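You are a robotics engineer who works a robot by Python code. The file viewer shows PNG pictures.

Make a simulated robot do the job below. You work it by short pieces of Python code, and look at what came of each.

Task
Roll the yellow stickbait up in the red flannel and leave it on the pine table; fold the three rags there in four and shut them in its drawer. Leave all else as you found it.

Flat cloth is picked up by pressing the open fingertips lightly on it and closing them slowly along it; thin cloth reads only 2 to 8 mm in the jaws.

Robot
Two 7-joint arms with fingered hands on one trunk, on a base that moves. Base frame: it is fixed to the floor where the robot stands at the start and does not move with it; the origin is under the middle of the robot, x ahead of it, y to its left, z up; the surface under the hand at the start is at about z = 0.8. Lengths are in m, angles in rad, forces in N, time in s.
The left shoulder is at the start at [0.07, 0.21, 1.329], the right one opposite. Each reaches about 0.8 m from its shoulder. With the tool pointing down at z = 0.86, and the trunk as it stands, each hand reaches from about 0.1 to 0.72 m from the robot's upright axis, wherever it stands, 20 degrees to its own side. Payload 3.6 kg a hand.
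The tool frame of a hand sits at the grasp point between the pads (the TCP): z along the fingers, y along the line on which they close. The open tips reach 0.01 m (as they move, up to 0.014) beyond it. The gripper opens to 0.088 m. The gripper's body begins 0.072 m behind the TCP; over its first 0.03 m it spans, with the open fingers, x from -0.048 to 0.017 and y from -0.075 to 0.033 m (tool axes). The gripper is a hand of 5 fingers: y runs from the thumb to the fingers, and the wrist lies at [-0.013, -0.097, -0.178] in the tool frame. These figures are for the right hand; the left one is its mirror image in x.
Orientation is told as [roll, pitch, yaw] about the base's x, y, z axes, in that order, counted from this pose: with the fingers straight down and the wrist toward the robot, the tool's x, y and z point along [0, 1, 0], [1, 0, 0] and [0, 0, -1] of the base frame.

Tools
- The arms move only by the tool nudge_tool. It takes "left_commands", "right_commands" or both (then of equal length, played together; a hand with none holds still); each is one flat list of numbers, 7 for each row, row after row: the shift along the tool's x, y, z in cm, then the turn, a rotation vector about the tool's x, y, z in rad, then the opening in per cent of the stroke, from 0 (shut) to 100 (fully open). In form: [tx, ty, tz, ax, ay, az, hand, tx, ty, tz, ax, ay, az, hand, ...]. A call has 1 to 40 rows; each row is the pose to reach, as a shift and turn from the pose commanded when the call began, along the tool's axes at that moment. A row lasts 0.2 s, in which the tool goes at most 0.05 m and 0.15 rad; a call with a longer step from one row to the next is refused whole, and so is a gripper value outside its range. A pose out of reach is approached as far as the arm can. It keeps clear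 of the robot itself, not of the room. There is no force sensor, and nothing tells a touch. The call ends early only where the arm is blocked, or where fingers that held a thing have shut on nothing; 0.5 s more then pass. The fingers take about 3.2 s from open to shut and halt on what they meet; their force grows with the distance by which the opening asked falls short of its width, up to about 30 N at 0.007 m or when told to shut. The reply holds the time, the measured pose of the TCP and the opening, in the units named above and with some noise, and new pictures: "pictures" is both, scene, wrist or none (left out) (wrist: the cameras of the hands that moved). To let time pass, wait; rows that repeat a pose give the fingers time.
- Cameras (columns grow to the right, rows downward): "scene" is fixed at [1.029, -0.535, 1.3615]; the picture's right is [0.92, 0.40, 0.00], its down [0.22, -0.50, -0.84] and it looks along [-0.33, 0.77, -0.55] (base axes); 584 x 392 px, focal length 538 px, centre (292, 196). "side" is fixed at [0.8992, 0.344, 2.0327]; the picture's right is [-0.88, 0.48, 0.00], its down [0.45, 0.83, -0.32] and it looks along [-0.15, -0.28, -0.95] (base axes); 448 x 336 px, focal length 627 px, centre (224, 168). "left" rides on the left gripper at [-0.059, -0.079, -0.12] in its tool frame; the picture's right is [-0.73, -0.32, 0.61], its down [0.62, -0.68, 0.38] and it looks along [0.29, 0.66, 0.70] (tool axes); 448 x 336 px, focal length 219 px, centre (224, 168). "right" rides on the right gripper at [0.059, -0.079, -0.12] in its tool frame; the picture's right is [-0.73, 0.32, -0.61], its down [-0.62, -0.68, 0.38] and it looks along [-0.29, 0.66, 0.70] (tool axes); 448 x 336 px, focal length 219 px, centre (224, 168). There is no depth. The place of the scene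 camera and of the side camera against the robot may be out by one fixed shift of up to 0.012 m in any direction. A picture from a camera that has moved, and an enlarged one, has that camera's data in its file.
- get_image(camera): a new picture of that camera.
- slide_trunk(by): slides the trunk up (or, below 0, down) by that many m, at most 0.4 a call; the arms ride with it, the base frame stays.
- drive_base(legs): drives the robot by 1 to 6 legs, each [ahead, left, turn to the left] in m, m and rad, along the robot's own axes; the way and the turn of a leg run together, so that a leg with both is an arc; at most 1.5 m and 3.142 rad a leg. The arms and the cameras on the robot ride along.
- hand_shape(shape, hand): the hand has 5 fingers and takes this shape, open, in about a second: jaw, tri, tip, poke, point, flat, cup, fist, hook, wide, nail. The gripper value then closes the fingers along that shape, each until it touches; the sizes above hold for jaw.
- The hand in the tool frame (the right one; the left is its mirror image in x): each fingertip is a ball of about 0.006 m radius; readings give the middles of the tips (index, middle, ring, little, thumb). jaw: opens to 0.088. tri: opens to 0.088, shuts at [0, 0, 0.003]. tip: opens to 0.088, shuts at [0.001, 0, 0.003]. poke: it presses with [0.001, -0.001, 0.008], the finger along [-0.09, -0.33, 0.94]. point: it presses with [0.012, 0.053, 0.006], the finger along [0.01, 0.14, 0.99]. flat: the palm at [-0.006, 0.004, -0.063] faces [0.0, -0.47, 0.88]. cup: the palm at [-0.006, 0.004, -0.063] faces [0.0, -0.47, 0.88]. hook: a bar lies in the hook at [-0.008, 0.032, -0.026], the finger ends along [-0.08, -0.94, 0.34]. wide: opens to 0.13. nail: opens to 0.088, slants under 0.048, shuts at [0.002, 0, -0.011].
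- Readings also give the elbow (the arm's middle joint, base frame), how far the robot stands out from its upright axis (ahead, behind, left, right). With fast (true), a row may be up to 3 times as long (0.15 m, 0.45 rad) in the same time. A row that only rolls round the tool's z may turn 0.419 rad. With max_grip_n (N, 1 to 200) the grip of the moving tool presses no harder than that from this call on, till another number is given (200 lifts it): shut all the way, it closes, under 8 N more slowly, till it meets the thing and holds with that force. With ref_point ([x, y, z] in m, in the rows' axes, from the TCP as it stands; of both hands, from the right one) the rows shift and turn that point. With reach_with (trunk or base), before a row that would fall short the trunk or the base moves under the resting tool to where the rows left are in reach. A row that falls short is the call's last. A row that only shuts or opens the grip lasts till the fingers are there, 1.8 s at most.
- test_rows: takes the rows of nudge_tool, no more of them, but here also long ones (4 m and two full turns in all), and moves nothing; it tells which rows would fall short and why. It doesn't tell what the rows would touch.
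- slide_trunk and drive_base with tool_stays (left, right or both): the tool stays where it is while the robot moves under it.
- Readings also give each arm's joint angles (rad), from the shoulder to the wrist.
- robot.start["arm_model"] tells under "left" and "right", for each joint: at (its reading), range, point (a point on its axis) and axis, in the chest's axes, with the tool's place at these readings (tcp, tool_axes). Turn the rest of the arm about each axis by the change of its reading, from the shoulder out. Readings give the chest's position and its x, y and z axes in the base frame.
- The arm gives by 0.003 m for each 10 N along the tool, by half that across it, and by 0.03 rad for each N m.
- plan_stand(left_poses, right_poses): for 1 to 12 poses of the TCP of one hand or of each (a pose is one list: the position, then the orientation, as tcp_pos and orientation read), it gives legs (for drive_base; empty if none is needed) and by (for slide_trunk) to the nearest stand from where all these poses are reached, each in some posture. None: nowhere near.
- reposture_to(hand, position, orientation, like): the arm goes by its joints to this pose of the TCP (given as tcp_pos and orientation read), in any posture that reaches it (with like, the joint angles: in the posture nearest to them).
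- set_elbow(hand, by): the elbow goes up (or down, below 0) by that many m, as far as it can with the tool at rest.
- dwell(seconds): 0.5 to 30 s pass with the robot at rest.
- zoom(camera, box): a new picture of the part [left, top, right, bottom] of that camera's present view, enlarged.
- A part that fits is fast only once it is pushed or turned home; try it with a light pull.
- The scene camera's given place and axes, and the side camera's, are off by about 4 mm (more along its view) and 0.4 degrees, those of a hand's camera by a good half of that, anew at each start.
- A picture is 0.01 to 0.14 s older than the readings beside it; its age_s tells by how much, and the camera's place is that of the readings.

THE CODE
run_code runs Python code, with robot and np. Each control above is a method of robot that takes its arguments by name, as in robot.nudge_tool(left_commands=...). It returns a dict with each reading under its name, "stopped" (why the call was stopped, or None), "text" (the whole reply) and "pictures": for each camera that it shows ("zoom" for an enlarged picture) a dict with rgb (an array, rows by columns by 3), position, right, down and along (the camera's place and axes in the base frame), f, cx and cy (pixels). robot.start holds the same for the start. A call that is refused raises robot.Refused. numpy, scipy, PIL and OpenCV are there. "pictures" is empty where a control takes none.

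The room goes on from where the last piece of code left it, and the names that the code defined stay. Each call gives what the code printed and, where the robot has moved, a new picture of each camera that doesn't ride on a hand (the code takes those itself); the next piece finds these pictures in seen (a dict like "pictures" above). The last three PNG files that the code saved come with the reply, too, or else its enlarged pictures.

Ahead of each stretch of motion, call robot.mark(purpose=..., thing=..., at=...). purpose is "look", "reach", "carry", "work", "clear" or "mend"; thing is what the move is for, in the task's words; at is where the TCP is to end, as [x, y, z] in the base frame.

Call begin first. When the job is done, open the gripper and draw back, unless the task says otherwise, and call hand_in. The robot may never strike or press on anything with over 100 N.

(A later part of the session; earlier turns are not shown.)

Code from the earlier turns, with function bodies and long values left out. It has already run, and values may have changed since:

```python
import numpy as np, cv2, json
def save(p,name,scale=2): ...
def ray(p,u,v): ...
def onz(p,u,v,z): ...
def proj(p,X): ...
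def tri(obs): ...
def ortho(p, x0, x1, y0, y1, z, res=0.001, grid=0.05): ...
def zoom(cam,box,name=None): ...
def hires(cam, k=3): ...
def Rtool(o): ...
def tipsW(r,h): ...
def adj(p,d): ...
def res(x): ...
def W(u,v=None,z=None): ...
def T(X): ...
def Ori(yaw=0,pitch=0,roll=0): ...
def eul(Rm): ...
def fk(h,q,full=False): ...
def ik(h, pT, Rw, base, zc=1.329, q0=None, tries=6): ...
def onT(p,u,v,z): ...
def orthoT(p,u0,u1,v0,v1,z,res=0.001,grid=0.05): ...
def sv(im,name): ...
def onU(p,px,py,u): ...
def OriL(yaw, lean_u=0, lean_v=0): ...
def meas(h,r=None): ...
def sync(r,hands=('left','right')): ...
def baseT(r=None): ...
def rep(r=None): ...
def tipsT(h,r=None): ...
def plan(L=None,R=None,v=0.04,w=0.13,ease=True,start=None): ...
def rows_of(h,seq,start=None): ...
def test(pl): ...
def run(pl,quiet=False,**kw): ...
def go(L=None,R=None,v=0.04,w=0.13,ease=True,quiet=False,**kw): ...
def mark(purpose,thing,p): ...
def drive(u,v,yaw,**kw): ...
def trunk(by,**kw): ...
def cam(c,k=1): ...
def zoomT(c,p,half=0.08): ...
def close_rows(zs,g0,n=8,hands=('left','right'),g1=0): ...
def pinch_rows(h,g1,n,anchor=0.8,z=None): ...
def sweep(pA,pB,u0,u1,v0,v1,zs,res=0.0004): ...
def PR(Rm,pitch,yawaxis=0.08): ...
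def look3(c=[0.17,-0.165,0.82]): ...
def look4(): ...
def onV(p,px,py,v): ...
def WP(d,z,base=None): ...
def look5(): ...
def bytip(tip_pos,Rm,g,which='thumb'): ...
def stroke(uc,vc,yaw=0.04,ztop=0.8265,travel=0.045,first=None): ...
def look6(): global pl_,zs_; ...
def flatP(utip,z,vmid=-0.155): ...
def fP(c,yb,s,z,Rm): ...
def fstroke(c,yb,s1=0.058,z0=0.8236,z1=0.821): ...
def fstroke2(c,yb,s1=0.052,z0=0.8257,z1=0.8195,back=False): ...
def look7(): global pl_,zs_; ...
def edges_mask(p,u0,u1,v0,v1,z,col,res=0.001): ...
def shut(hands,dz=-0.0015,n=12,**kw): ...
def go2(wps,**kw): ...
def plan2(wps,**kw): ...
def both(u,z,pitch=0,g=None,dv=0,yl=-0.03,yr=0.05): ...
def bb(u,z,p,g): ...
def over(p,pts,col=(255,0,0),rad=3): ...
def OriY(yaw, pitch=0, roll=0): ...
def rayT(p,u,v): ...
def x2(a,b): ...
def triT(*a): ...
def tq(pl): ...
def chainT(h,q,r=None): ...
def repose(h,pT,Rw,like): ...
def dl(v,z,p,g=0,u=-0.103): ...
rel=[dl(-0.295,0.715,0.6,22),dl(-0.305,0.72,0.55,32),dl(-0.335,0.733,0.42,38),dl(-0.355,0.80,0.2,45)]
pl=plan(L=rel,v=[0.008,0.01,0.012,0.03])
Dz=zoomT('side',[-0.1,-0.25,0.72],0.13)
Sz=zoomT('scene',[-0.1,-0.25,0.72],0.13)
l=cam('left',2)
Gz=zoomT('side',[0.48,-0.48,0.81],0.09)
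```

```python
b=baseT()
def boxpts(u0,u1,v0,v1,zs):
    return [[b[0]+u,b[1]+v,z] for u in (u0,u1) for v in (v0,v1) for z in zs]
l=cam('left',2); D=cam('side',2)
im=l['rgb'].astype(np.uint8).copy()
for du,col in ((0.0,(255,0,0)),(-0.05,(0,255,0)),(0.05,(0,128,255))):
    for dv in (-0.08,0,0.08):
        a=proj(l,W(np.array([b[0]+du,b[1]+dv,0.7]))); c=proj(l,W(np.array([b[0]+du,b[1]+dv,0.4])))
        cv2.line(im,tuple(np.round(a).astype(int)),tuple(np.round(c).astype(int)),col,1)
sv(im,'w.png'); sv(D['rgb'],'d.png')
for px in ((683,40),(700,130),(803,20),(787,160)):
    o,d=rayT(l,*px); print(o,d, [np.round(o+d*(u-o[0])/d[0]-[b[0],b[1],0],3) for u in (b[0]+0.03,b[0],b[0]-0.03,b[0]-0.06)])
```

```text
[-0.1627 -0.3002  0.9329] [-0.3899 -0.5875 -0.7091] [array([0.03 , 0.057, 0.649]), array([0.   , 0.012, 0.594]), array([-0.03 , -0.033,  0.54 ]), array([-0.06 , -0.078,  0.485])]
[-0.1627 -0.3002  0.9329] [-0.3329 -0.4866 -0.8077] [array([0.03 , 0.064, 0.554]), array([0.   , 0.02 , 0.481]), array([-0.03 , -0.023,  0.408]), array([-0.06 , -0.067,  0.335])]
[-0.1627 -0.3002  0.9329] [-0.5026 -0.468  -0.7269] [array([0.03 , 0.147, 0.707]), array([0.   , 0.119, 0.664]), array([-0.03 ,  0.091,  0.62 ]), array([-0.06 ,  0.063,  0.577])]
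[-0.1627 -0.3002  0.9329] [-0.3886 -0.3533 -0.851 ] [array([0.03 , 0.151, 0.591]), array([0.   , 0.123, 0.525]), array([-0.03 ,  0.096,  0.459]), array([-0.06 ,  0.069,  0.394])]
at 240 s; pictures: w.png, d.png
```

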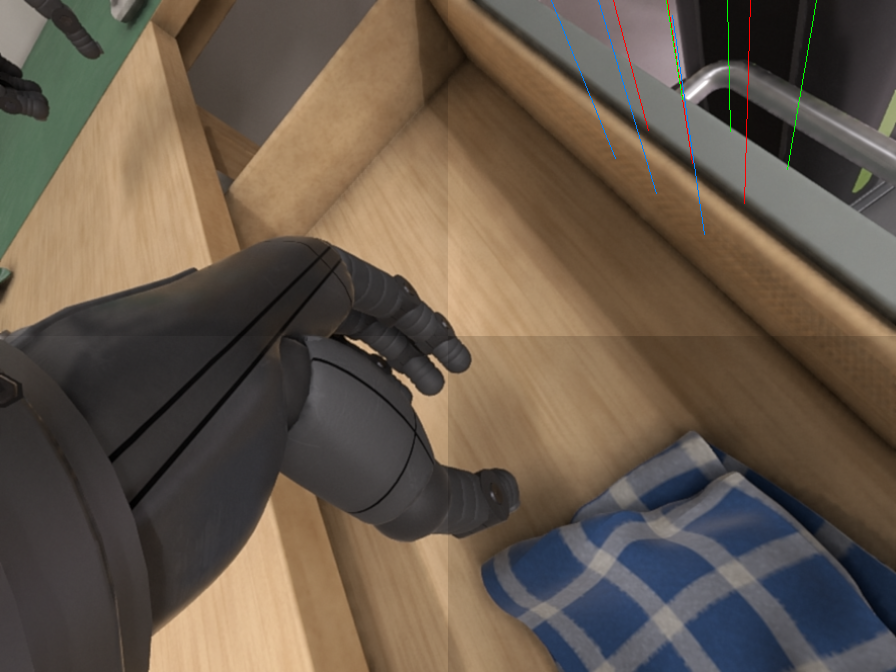

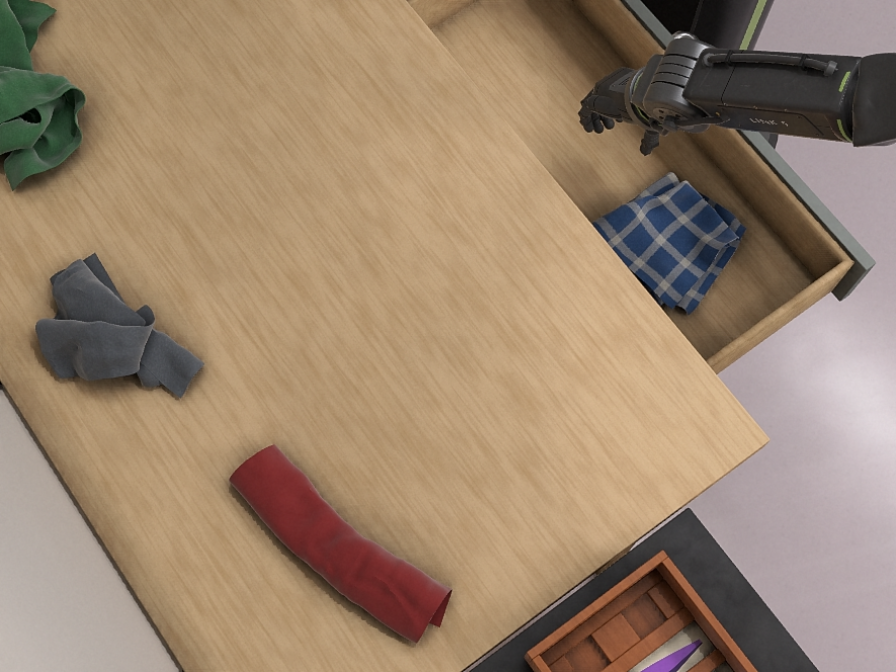

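```python
mark('reach','grey rag',[0.37,-0.385,0.89])
pl=plan(L=[(np.array([-0.07,-0.365,0.87]),OriY(-1.3,0.1),50),(np.array([0.10,-0.375,0.93]),OriY(-0.7,-0.15),58),(np.array([0.25,-0.41,0.95]),OriY(-0.15,-0.3),65)],
        R=[(np.array([0.03,-0.70,0.90]),OriY(0.1,-0.2),50),(np.array([0.12,-0.69,0.96]),OriY(0.3,-0.3),58),(np.array([0.2,-0.69,0.99]),OriY(0.5,-0.45),65)],v=0.045)
print(tq(pl))
for zc in (1.2,1.22):
    print(ik('left',[0.445,-0.40,0.812],OriY(0,0),(-0.24,-0.565,0),zc),ik('left',[0.445,-0.40,0.812],OriY(-0.3,-0.2),(-0.24,-0.565,0),zc))
for zc in (1.2,1.3,1.4):
  for p in (-0.5,-0.9,-1.2):
    print(zc,p,ik('left',[0.3,-0.45,1.2],OriY(-0.5,p),(-0.24,-0.565,0),zc))
```

```text
(14, 'every row is in reach')
(np.float64(0.0), array([ 1.08,  0.39, -1.33,  0.95,  0.73, -0.82,  0.77]), 0.59, array([ 0.09, -0.26,  1.07])) (np.float64(0.0), array([ 0.98,  0.51, -1.27,  1.06,  0.77, -0.52,  0.47]), 0.9, array([ 0.07, -0.23,  1.05]))
(np.float64(0.0), array([ 1.06,  0.36, -1.36,  0.87,  0.74, -0.76,  0.76]), 0.65, array([ 0.09, -0.27,  1.08])) (np.float64(0.0), array([ 1.  ,  0.48, -1.37,  0.99,  0.79, -0.44,  0.51]), 0.88, array([ 0.07, -0.24,  1.07]))
1.2 -0.5 (np.float64(0.0), array([ 1.59,  0.99, -1.21,  2.12,  1.04, -0.99,  0.79]), 0.39, array([ 0.02, -0.11,  1.21]))
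1.2 -0.9 (np.float64(0.0), array([ 1.18,  1.07, -1.  ,  2.29,  0.39, -0.73,  1.09]), 0.23, array([-0.01, -0.1 ,  1.15]))
1.2 -1.2 (np.float64(0.0), array([ 0.84,  1.02, -0.83,  2.29, -0.27, -0.58,  1.45]), 0.22, array([-0.02, -0.11,  1.1 ]))
1.3 -0.5 (np.float64(0.0), array([ 1.32,  1.02, -1.25,  2.19,  0.72, -0.86,  0.9 ]), 0.32, array([ 0.01, -0.11,  1.26]))
1.3 -0.9 (np.float64(0.0), array([ 0.88,  1.06, -1.03,  2.27, -0.05, -0.61,  1.3 ]), 0.25, array([-0.03, -0.1 ,  1.2 ]))
1.3 -1.2 (np.float64(0.0), array([ 0.67,  1.02, -0.99,  2.2 , -0.9 , -0.56,  1.9 ]), 0.32, array([-0.04, -0.11,  1.17]))
1.4 -0.5 (np.float64(0.0), array([ 0.92,  0.98, -1.13,  2.14,  0.42, -0.75,  0.9 ]), 0.37, array([-0.01, -0.11,  1.29]))
1.4 -0.9 (np.float64(0.0), array([ 0.36,  0.86, -0.71,  2.12, -0.25, -0.42,  1.11]), 0.39, array([-0.07, -0.13,  1.21]))
1.4 -1.2 (np.float64(0.0), array([ 0.29,  0.83, -0.78,  1.99, -1.51, -0.42,  2.25]), 0.52, array([-0.08, -0.14,  1.19]))
at 240 s; pictures: scene, side
```

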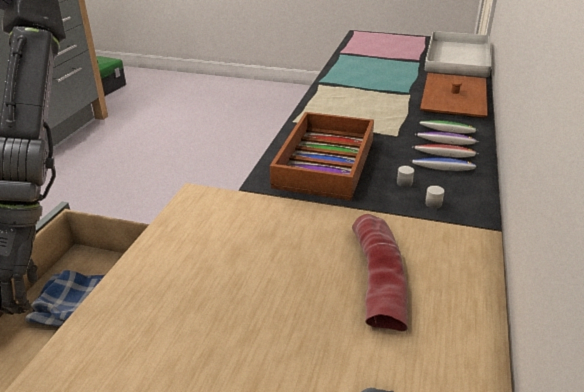

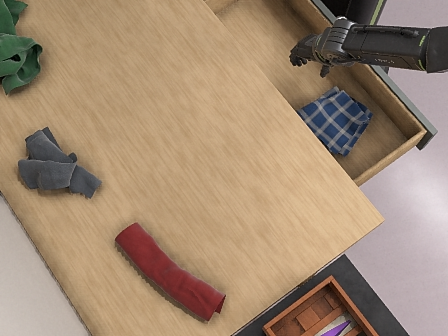

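```python
run(pl)
drive(-0.24,-0.565,0.007)
trunk(-0.05)
l=cam('left',3); r_=cam('right',3)
lz=zoomT('left',[0.48,-0.47,0.82],0.10); rz=zoomT('right',[0.48,-0.49,0.82],0.10)
sv(np.hstack([cv2.resize(l['rgb'],(896,672)),cv2.resize(r_['rgb'],(896,672))]),'w.png')
sv(cv2.resize(lz['rgb'],None,fx=2.4,fy=2.4,interpolation=cv2.INTER_CUBIC),'l.png'); sv(cv2.resize(rz['rgb'],None,fx=2.4,fy=2.4,interpolation=cv2.INTER_CUBIC),'r.png')
```

```text
t 243.1 stopped None base [-0.349  -0.5928  0.007 ] chest z 1.2783
  left [ 0.2507 -0.4095  0.9506] rpy [-0.002 -0.297 -0.149] w 0.0551 err mm [0.7 0.5 0.6] ang 0.004 q [ 0.94  0.83 -1.32  1.74  0.28 -0.82  1.14]
  right [ 0.2007 -0.6891  0.9902] rpy [-0.    -0.449  0.502] w 0.0587 err mm [0.7 0.9 0.2] ang 0.002 q [ 0.25  0.41 -0.38  1.97  0.46 -0.92  0.06]
t 245.2 stopped None base [-0.2411 -0.5624  0.003 ] chest z 1.2784
  left [ 0.3608 -0.3817  0.9502] rpy [ 0.    -0.298 -0.15 ] w 0.0551 err mm [0. 0. 0.] ang 0.0 q [ 0.94  0.83 -1.32  1.74  0.28 -0.82  1.14]
  right [ 0.3105 -0.6616  0.9902] rpy [ 0.    -0.449  0.501] w 0.0587 err mm [0. 0. 0.] ang 0.0 q [ 0.25  0.4  -0.38  1.97  0.46 -0.92  0.06]
t 246.3 stopped None base [-0.2411 -0.5624  0.003 ] chest z 1.2281
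  left [ 0.3617 -0.3815  0.9005] rpy [ 0.    -0.298 -0.15 ] w 0.0551 err mm [0. 0. 0.] ang 0.0 q [ 0.94  0.83 -1.32  1.74  0.28 -0.82  1.14]
  right [ 0.3115 -0.6612  0.9404] rpy [ 0.    -0.449  0.501] w 0.0587 err mm [0. 0. 0.] ang 0.0 q [ 0.25  0.4  -0.38  1.97  0.46 -0.92  0.06]
at 246 s; pictures: scene, side, w.png, l.png, r.png
```

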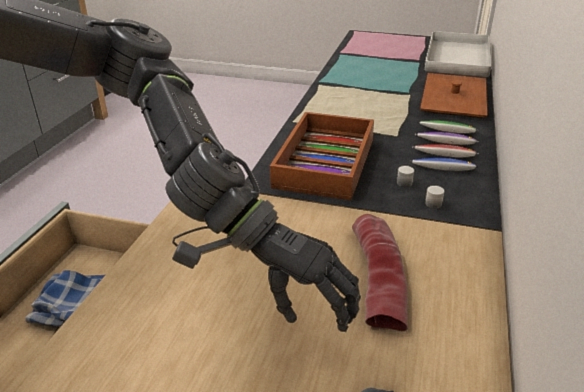

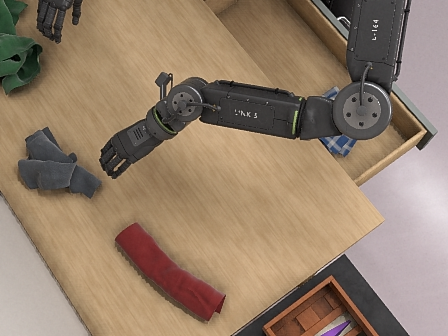

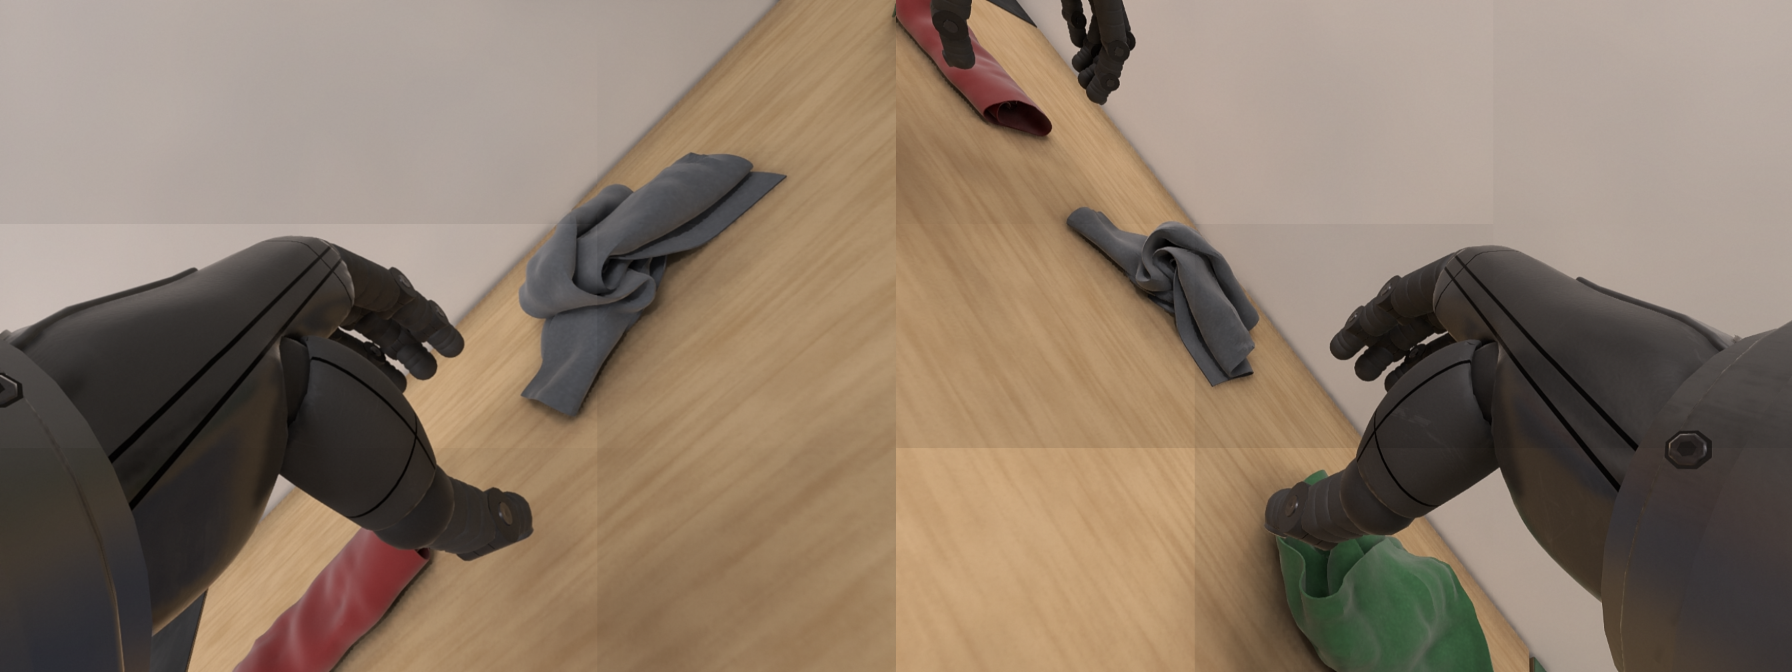

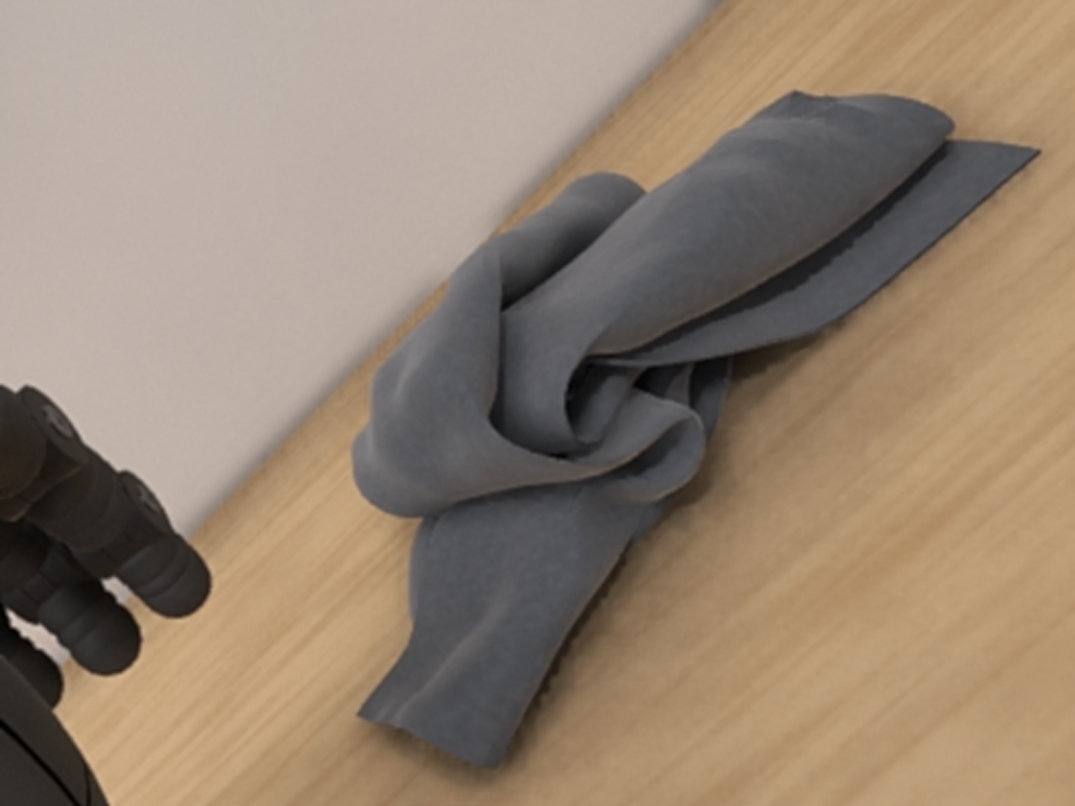

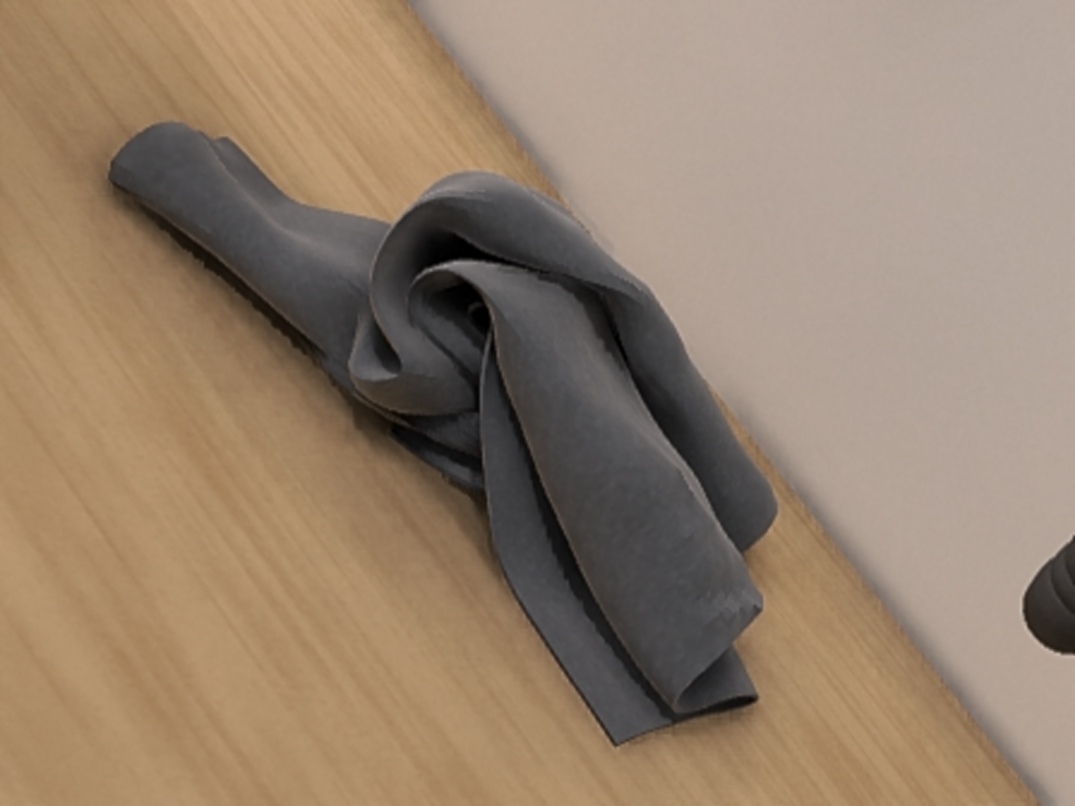

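```python
Gz=zoomT('side',[0.48,-0.48,0.81],0.09)
k=2.4
print('C1',triT((Gz,837/k,705/k),(lz,359/k,714/k)))
print('fold end',triT((Gz,946/k,546/k),(lz,497/k,765/k),(rz,110/k,175/k)))
print('C2',triT((Gz,441/k,31/k),(lz,1040/k,151/k),(rz,617/k,744/k)))
PG=np.array([0.446,-0.402,0.811]); RG=OriY(0.25,0)
app=[(np.array([0.43,-0.398,0.86]),OriY(0.15,-0.1),70),(PG+[0,0,0.015],RG,72),(PG,RG,72)]
lift=[(PG+[0,0,0.05],RG,0),(np.array([0.42,-0.44,1.0]),OriY(0,-0.4),0),(np.array([0.34,-0.47,1.2]),OriY(-0.5,-0.9),0)]
print(tq(plan(L=app)),tq(plan(L=app+lift)))
```

```text
C1 (array([ 0.4597, -0.3835,  0.8035]), [array([-1.8, -1.3]), array([-0.5,  1.9])])
fold end (array([ 0.4215, -0.4021,  0.8009]), [array([-3.6, -1.2]), array([-2.1, -0.5]), array([-5.2, -0. ])])
C2 (array([ 0.4478, -0.5754,  0.8015]), [array([-1.5, -4. ]), array([-5.6,  1.9]), array([-3. ,  1.5])])
(6, 'every row is in reach') (26, 'every row is in reach')
at 246 s; pictures: scene, side, 1348_zoom.png
```

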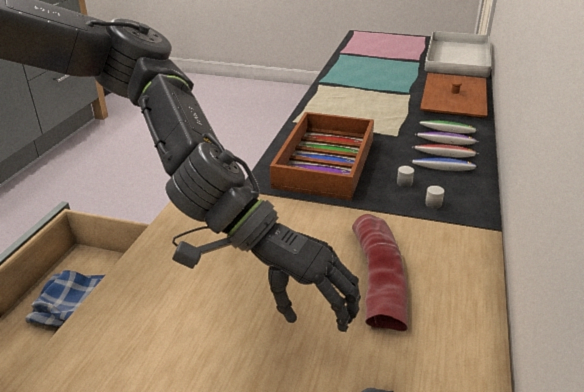

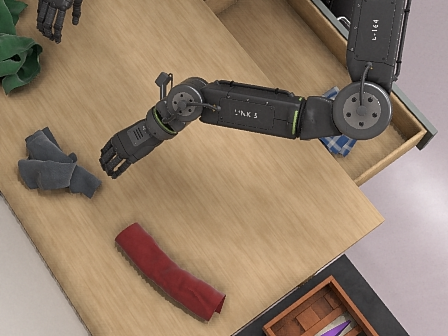

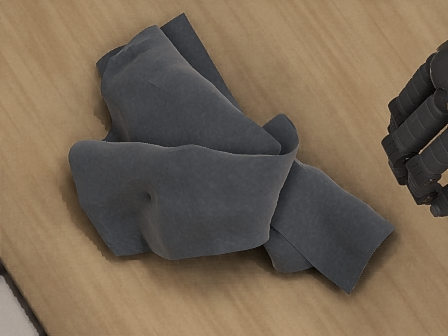

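```python
PG=np.array([0.4445,-0.404,0.8095]); RG=OriY(0.38,0)
mark('reach','grey rag',PG)
go(L=[(np.array([0.425,-0.398,0.86]),OriY(0.2,-0.1),65),(PG+[0,0,0.018],RG,64),(PG,RG,64)],v=[0.03,0.02,0.008])
l=cam('left',2); a=l['rgb']; print(tipsT('left'))
run({'left':[[PG,RG,0]]},max_grip_n=20)
l=cam('left',2); rz=zoomT('right',[0.45,-0.42,0.82],0.07); print(tipsT('left'))
sv(np.hstack([a,l['rgb']]),'w.png'); sv(cv2.resize(rz['rgb'],None,fx=2,fy=2,interpolation=cv2.INTER_CUBIC),'r.png')
```

```text
t 248.4 stopped None base [-0.2411 -0.5624  0.003 ] chest z 1.2285
  left [ 0.4446 -0.4044  0.81  ] rpy [-0.    -0.002  0.38 ] w 0.0551 err mm [ 0.1 -0.4  0.5] ang 0.002 q [ 1.02  0.22 -1.25  0.78  0.45 -0.98  1.18]
  right [ 0.311  -0.6617  0.9399] rpy [ 0.    -0.449  0.501] w 0.0587 err mm [-0.5 -0.5 -0.5] ang 0.0 q [ 0.25  0.4  -0.38  1.97  0.46 -0.92  0.06]
[[ 0.4782 -0.3963  0.8067]
 [ 0.4726 -0.3821  0.807 ]
 [ 0.4667 -0.3697  0.8098]
 [ 0.4641 -0.358   0.8204]
 [ 0.4118 -0.4172  0.8074]]
t 251.9 stopped None base [-0.2411 -0.5624  0.003 ] chest z 1.2285
  left [ 0.4443 -0.4049  0.811 ] rpy [0.   0.   0.38] w 0.0 err mm [-0.2 -0.9  1.5] ang 0.0 q [ 1.02  0.22 -1.25  0.78  0.45 -0.98  1.17]
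  right [ 0.311  -0.6619  0.9399] rpy [ 0.    -0.449  0.501] w 0.0587 err mm [-0.5 -0.7 -0.5] ang 0.0 q [ 0.25  0.4  -0.38  1.97  0.46 -0.92  0.06]
[[ 0.4467 -0.409   0.8075]
 [ 0.4407 -0.3983  0.8073]
 [ 0.435  -0.384   0.8111]
 [ 0.4602 -0.3602  0.821 ]
 [ 0.436  -0.4076  0.808 ]]
at 252 s; pictures: scene, side, w.png, r.png
```

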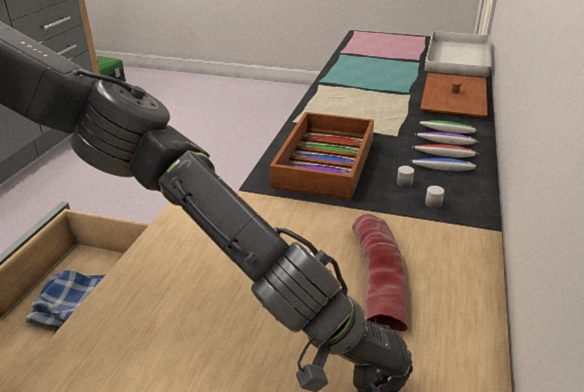

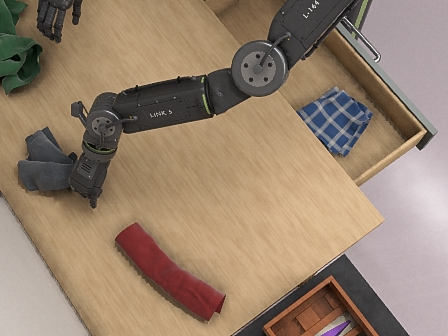

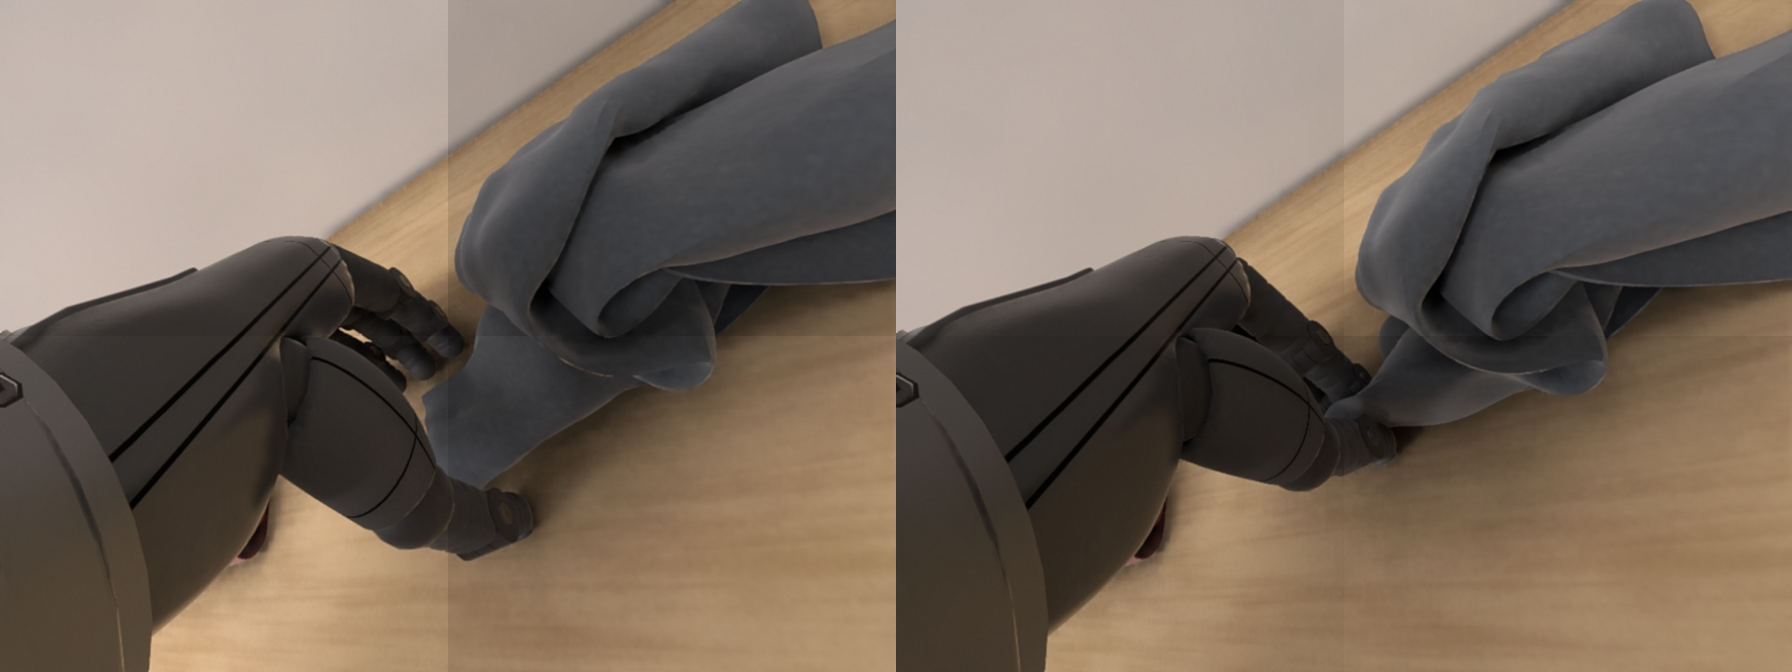

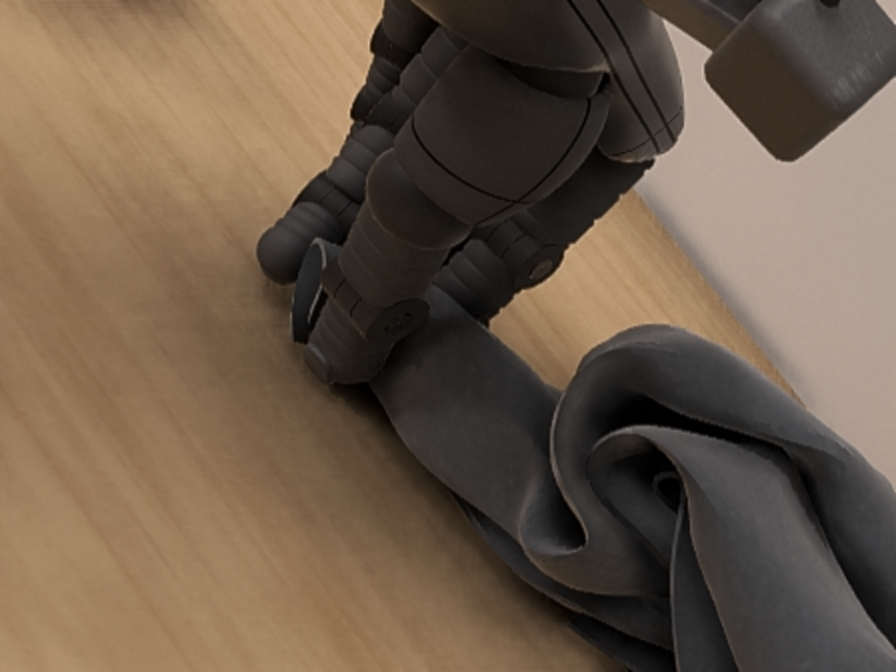

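```python
mark('work','grey rag',[0.33,-0.42,1.2])
lift=[(PG+[0,-0.003,0.04],RG,0),(np.array([0.42,-0.43,0.98]),OriY(0.1,-0.35),0),(np.array([0.33,-0.42,1.2]),OriY(-0.5,-0.85),0)]
pl=plan(L=lift,v=[0.012,0.025,0.03]); print(tq(pl)); run(pl)
S=cam('scene',2); l=cam('left',2); r_=cam('right',2)
sv(S['rgb'],'s.png'); sv(np.hstack([l['rgb'],r_['rgb']]),'w.png')
```

```text
(19, 'every row is in reach')
t 256.2 stopped None base [-0.2411 -0.5624  0.003 ] chest z 1.2292
  left [ 0.3295 -0.4202  1.1999] rpy [-0.002 -0.85  -0.498] w 0.0 err mm [-0.5 -0.2 -0.1] ang 0.001 q [ 1.24  1.11 -1.13  2.17  0.42 -0.58  1.08]
  right [ 0.3113 -0.661   0.9397] rpy [ 0.    -0.449  0.501] w 0.0587 err mm [-0.2  0.2 -0.7] ang 0.0 q [ 0.25  0.4  -0.38  1.97  0.46 -0.92  0.06]
at 256 s; pictures: scene, side, s.png, w.png
```

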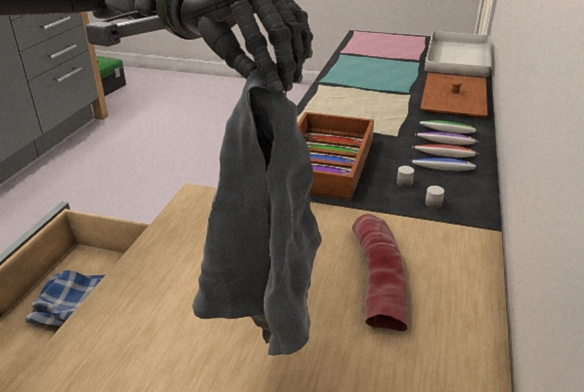

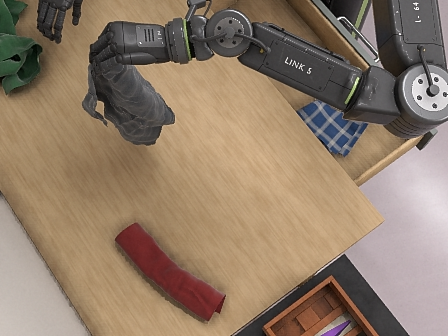

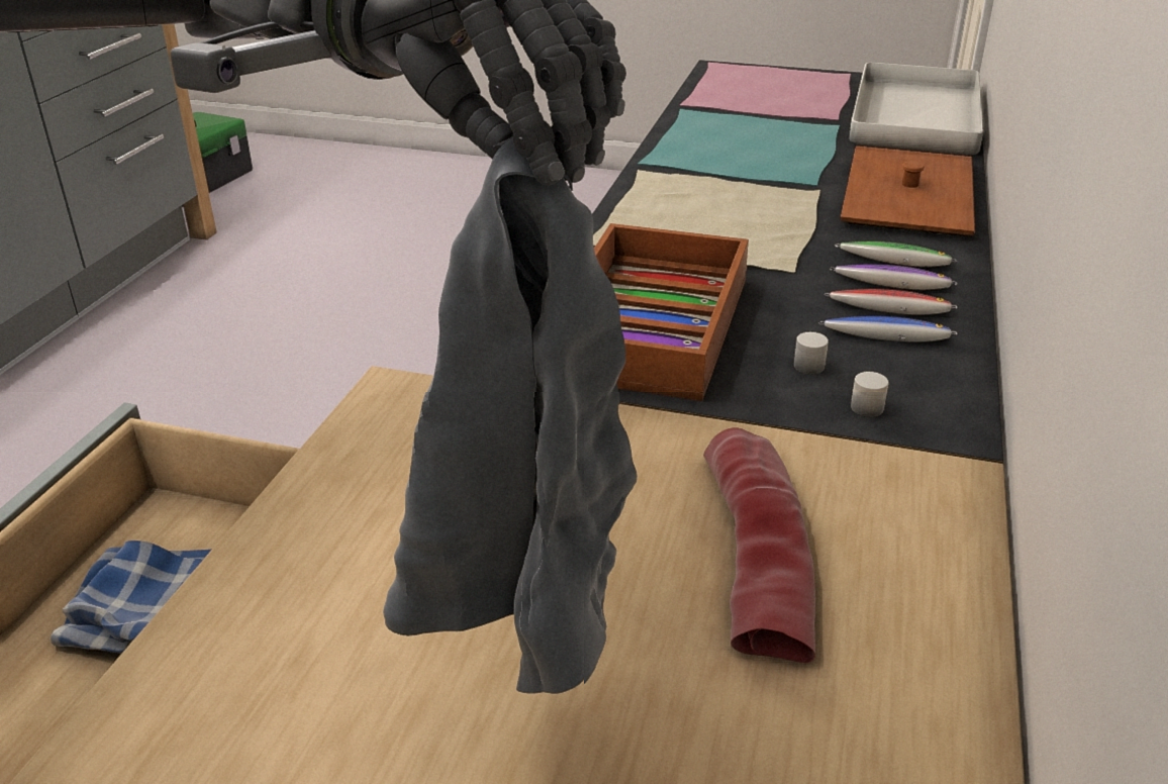

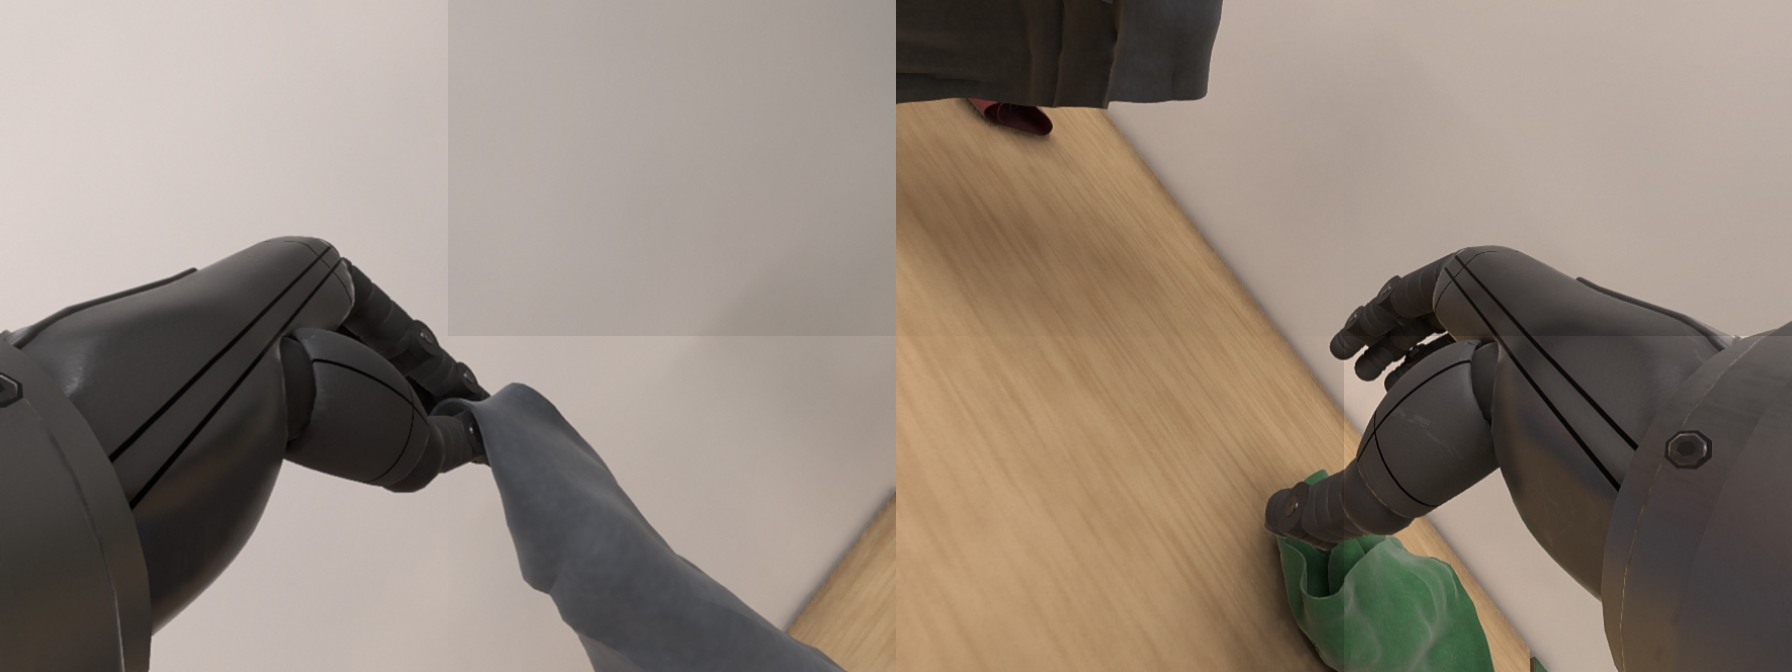

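```python
import time
time.sleep(2.0)
Sz=zoomT('scene',[0.34,-0.42,1.04],0.17); Dz=zoomT('side',[0.34,-0.42,1.04],0.11); r_=cam('right',2)
sv(cv2.resize(np.clip(Sz['rgb'].astype(float)*1.4,0,255),None,fx=2,fy=2,interpolation=cv2.INTER_CUBIC).clip(0,255),'s.png'); sv(cv2.resize(np.clip(Dz['rgb'].astype(float)*1.3,0,255),None,fx=2.4,fy=2.4,interpolation=cv2.INTER_CUBIC).clip(0,255),'d.png'); sv(np.clip(r_['rgb']*1.4,0,255),'r.png')
```

```text
at 260 s; pictures: s.png, d.png, r.png
```

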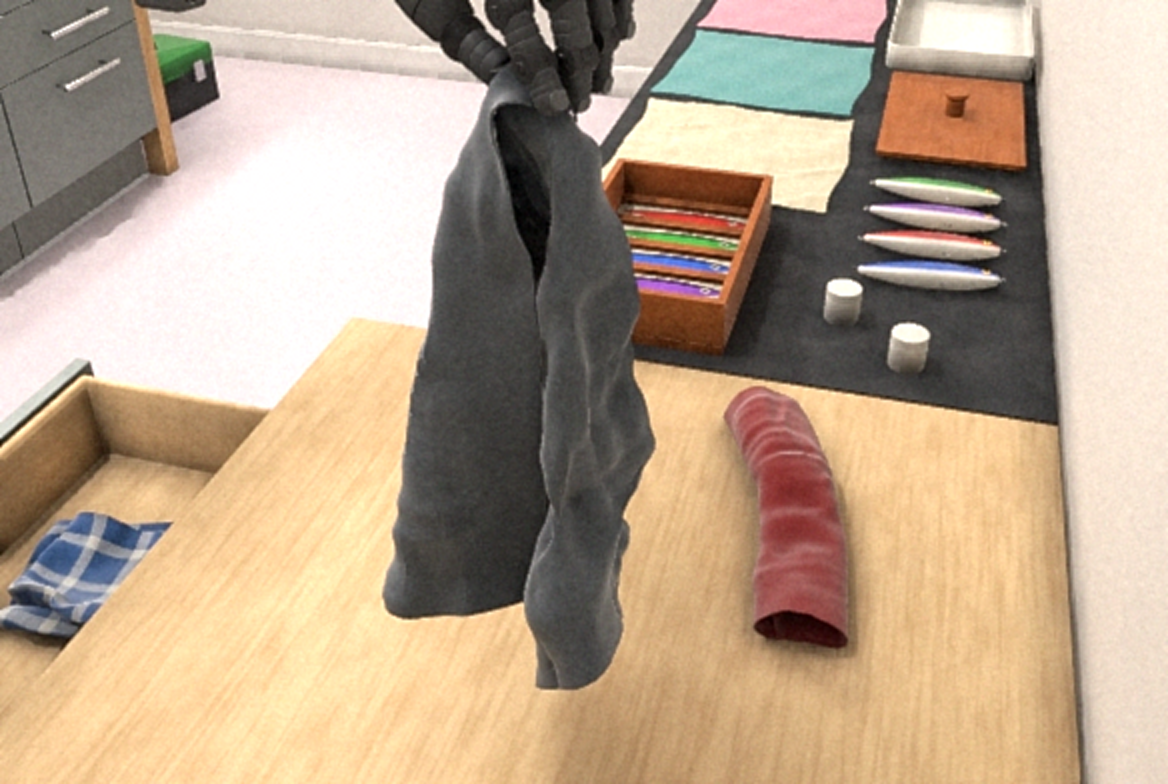

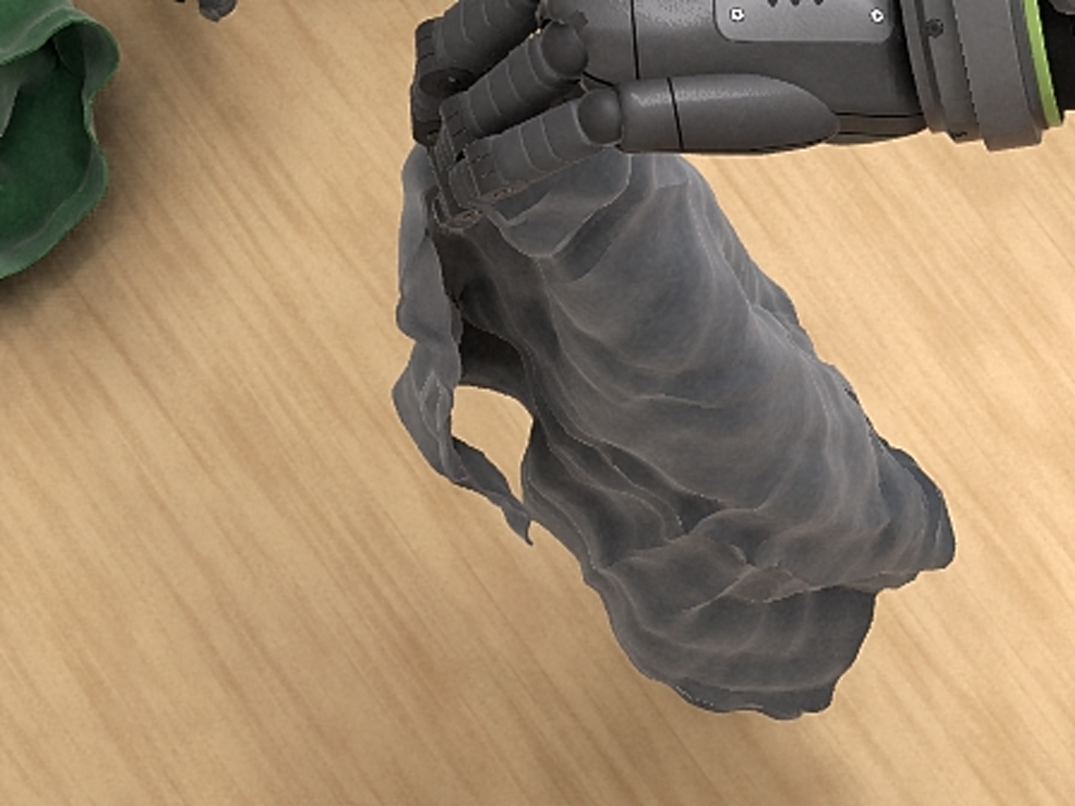

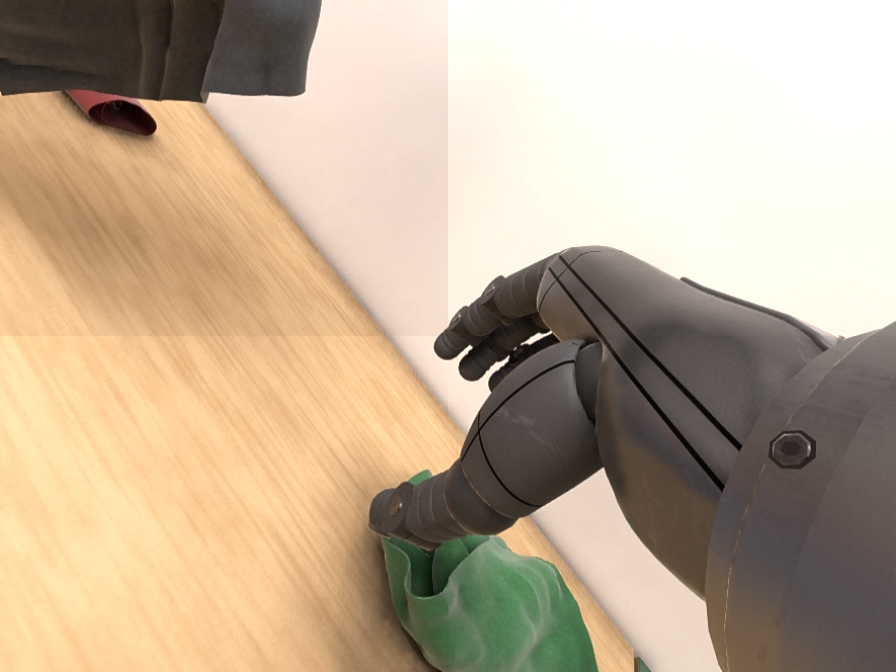

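```python
def up(p,k,gain=1.0):
    q=dict(p); q['rgb']=np.clip(cv2.resize(p['rgb'].astype(np.float32),None,fx=k,fy=k,interpolation=cv2.INTER_CUBIC)*gain,0,255).astype(np.uint8)
    q['f']=p['f']*k; q['cx']=p['cx']*k; q['cy']=p['cy']*k; return q
COL=[(255,0,0),(0,255,0),(0,160,255),(255,255,0),(255,0,255),(0,255,255)]
def epi(src,pts,dst,z0=0.8,z1=1.25,step=0.05):
    im=dst['rgb'].copy()
    for i,px in enumerate(pts):
        o,d=rayT(src,*px); prev=None
        for z in np.arange(z0,z1+1e-6,step):
            X=o+d*(z-o[2])/d[2]
            if (W(X)-dst['position'])@dst['along']<0.02: continue
            uv=tuple(int(a) for a in np.round(proj(dst,W(X))))
            if max(map(abs,uv))>20000: continue
            if prev: cv2.line(im,prev,uv,COL[i%6],1,cv2.LINE_AA)
            cv2.circle(im,uv,2,COL[i%6],-1); cv2.putText(im,'%.2f'%z,(uv[0]+3,uv[1]),0,0.35,COL[i%6],1,cv2.LINE_AA); prev=uv
    return im
Su=up(Sz,2,1.5); Du=up(Dz,2.4,1.3); Ru=up(r_,1,1.6)
pts=[(530,545),(828,708),(950,565),(393,395),(690,705)]
sv(epi(Du,pts,Su),'s.png'); sv(epi(Du,pts,Ru,step=0.025),'r.png')
rz=zoom('right',[0,0,180,135]); sv(up(rz,2.4,2.0)['rgb'],'r2.png')
```

```text
at 260 s; pictures: s.png, r.png, r2.png
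```

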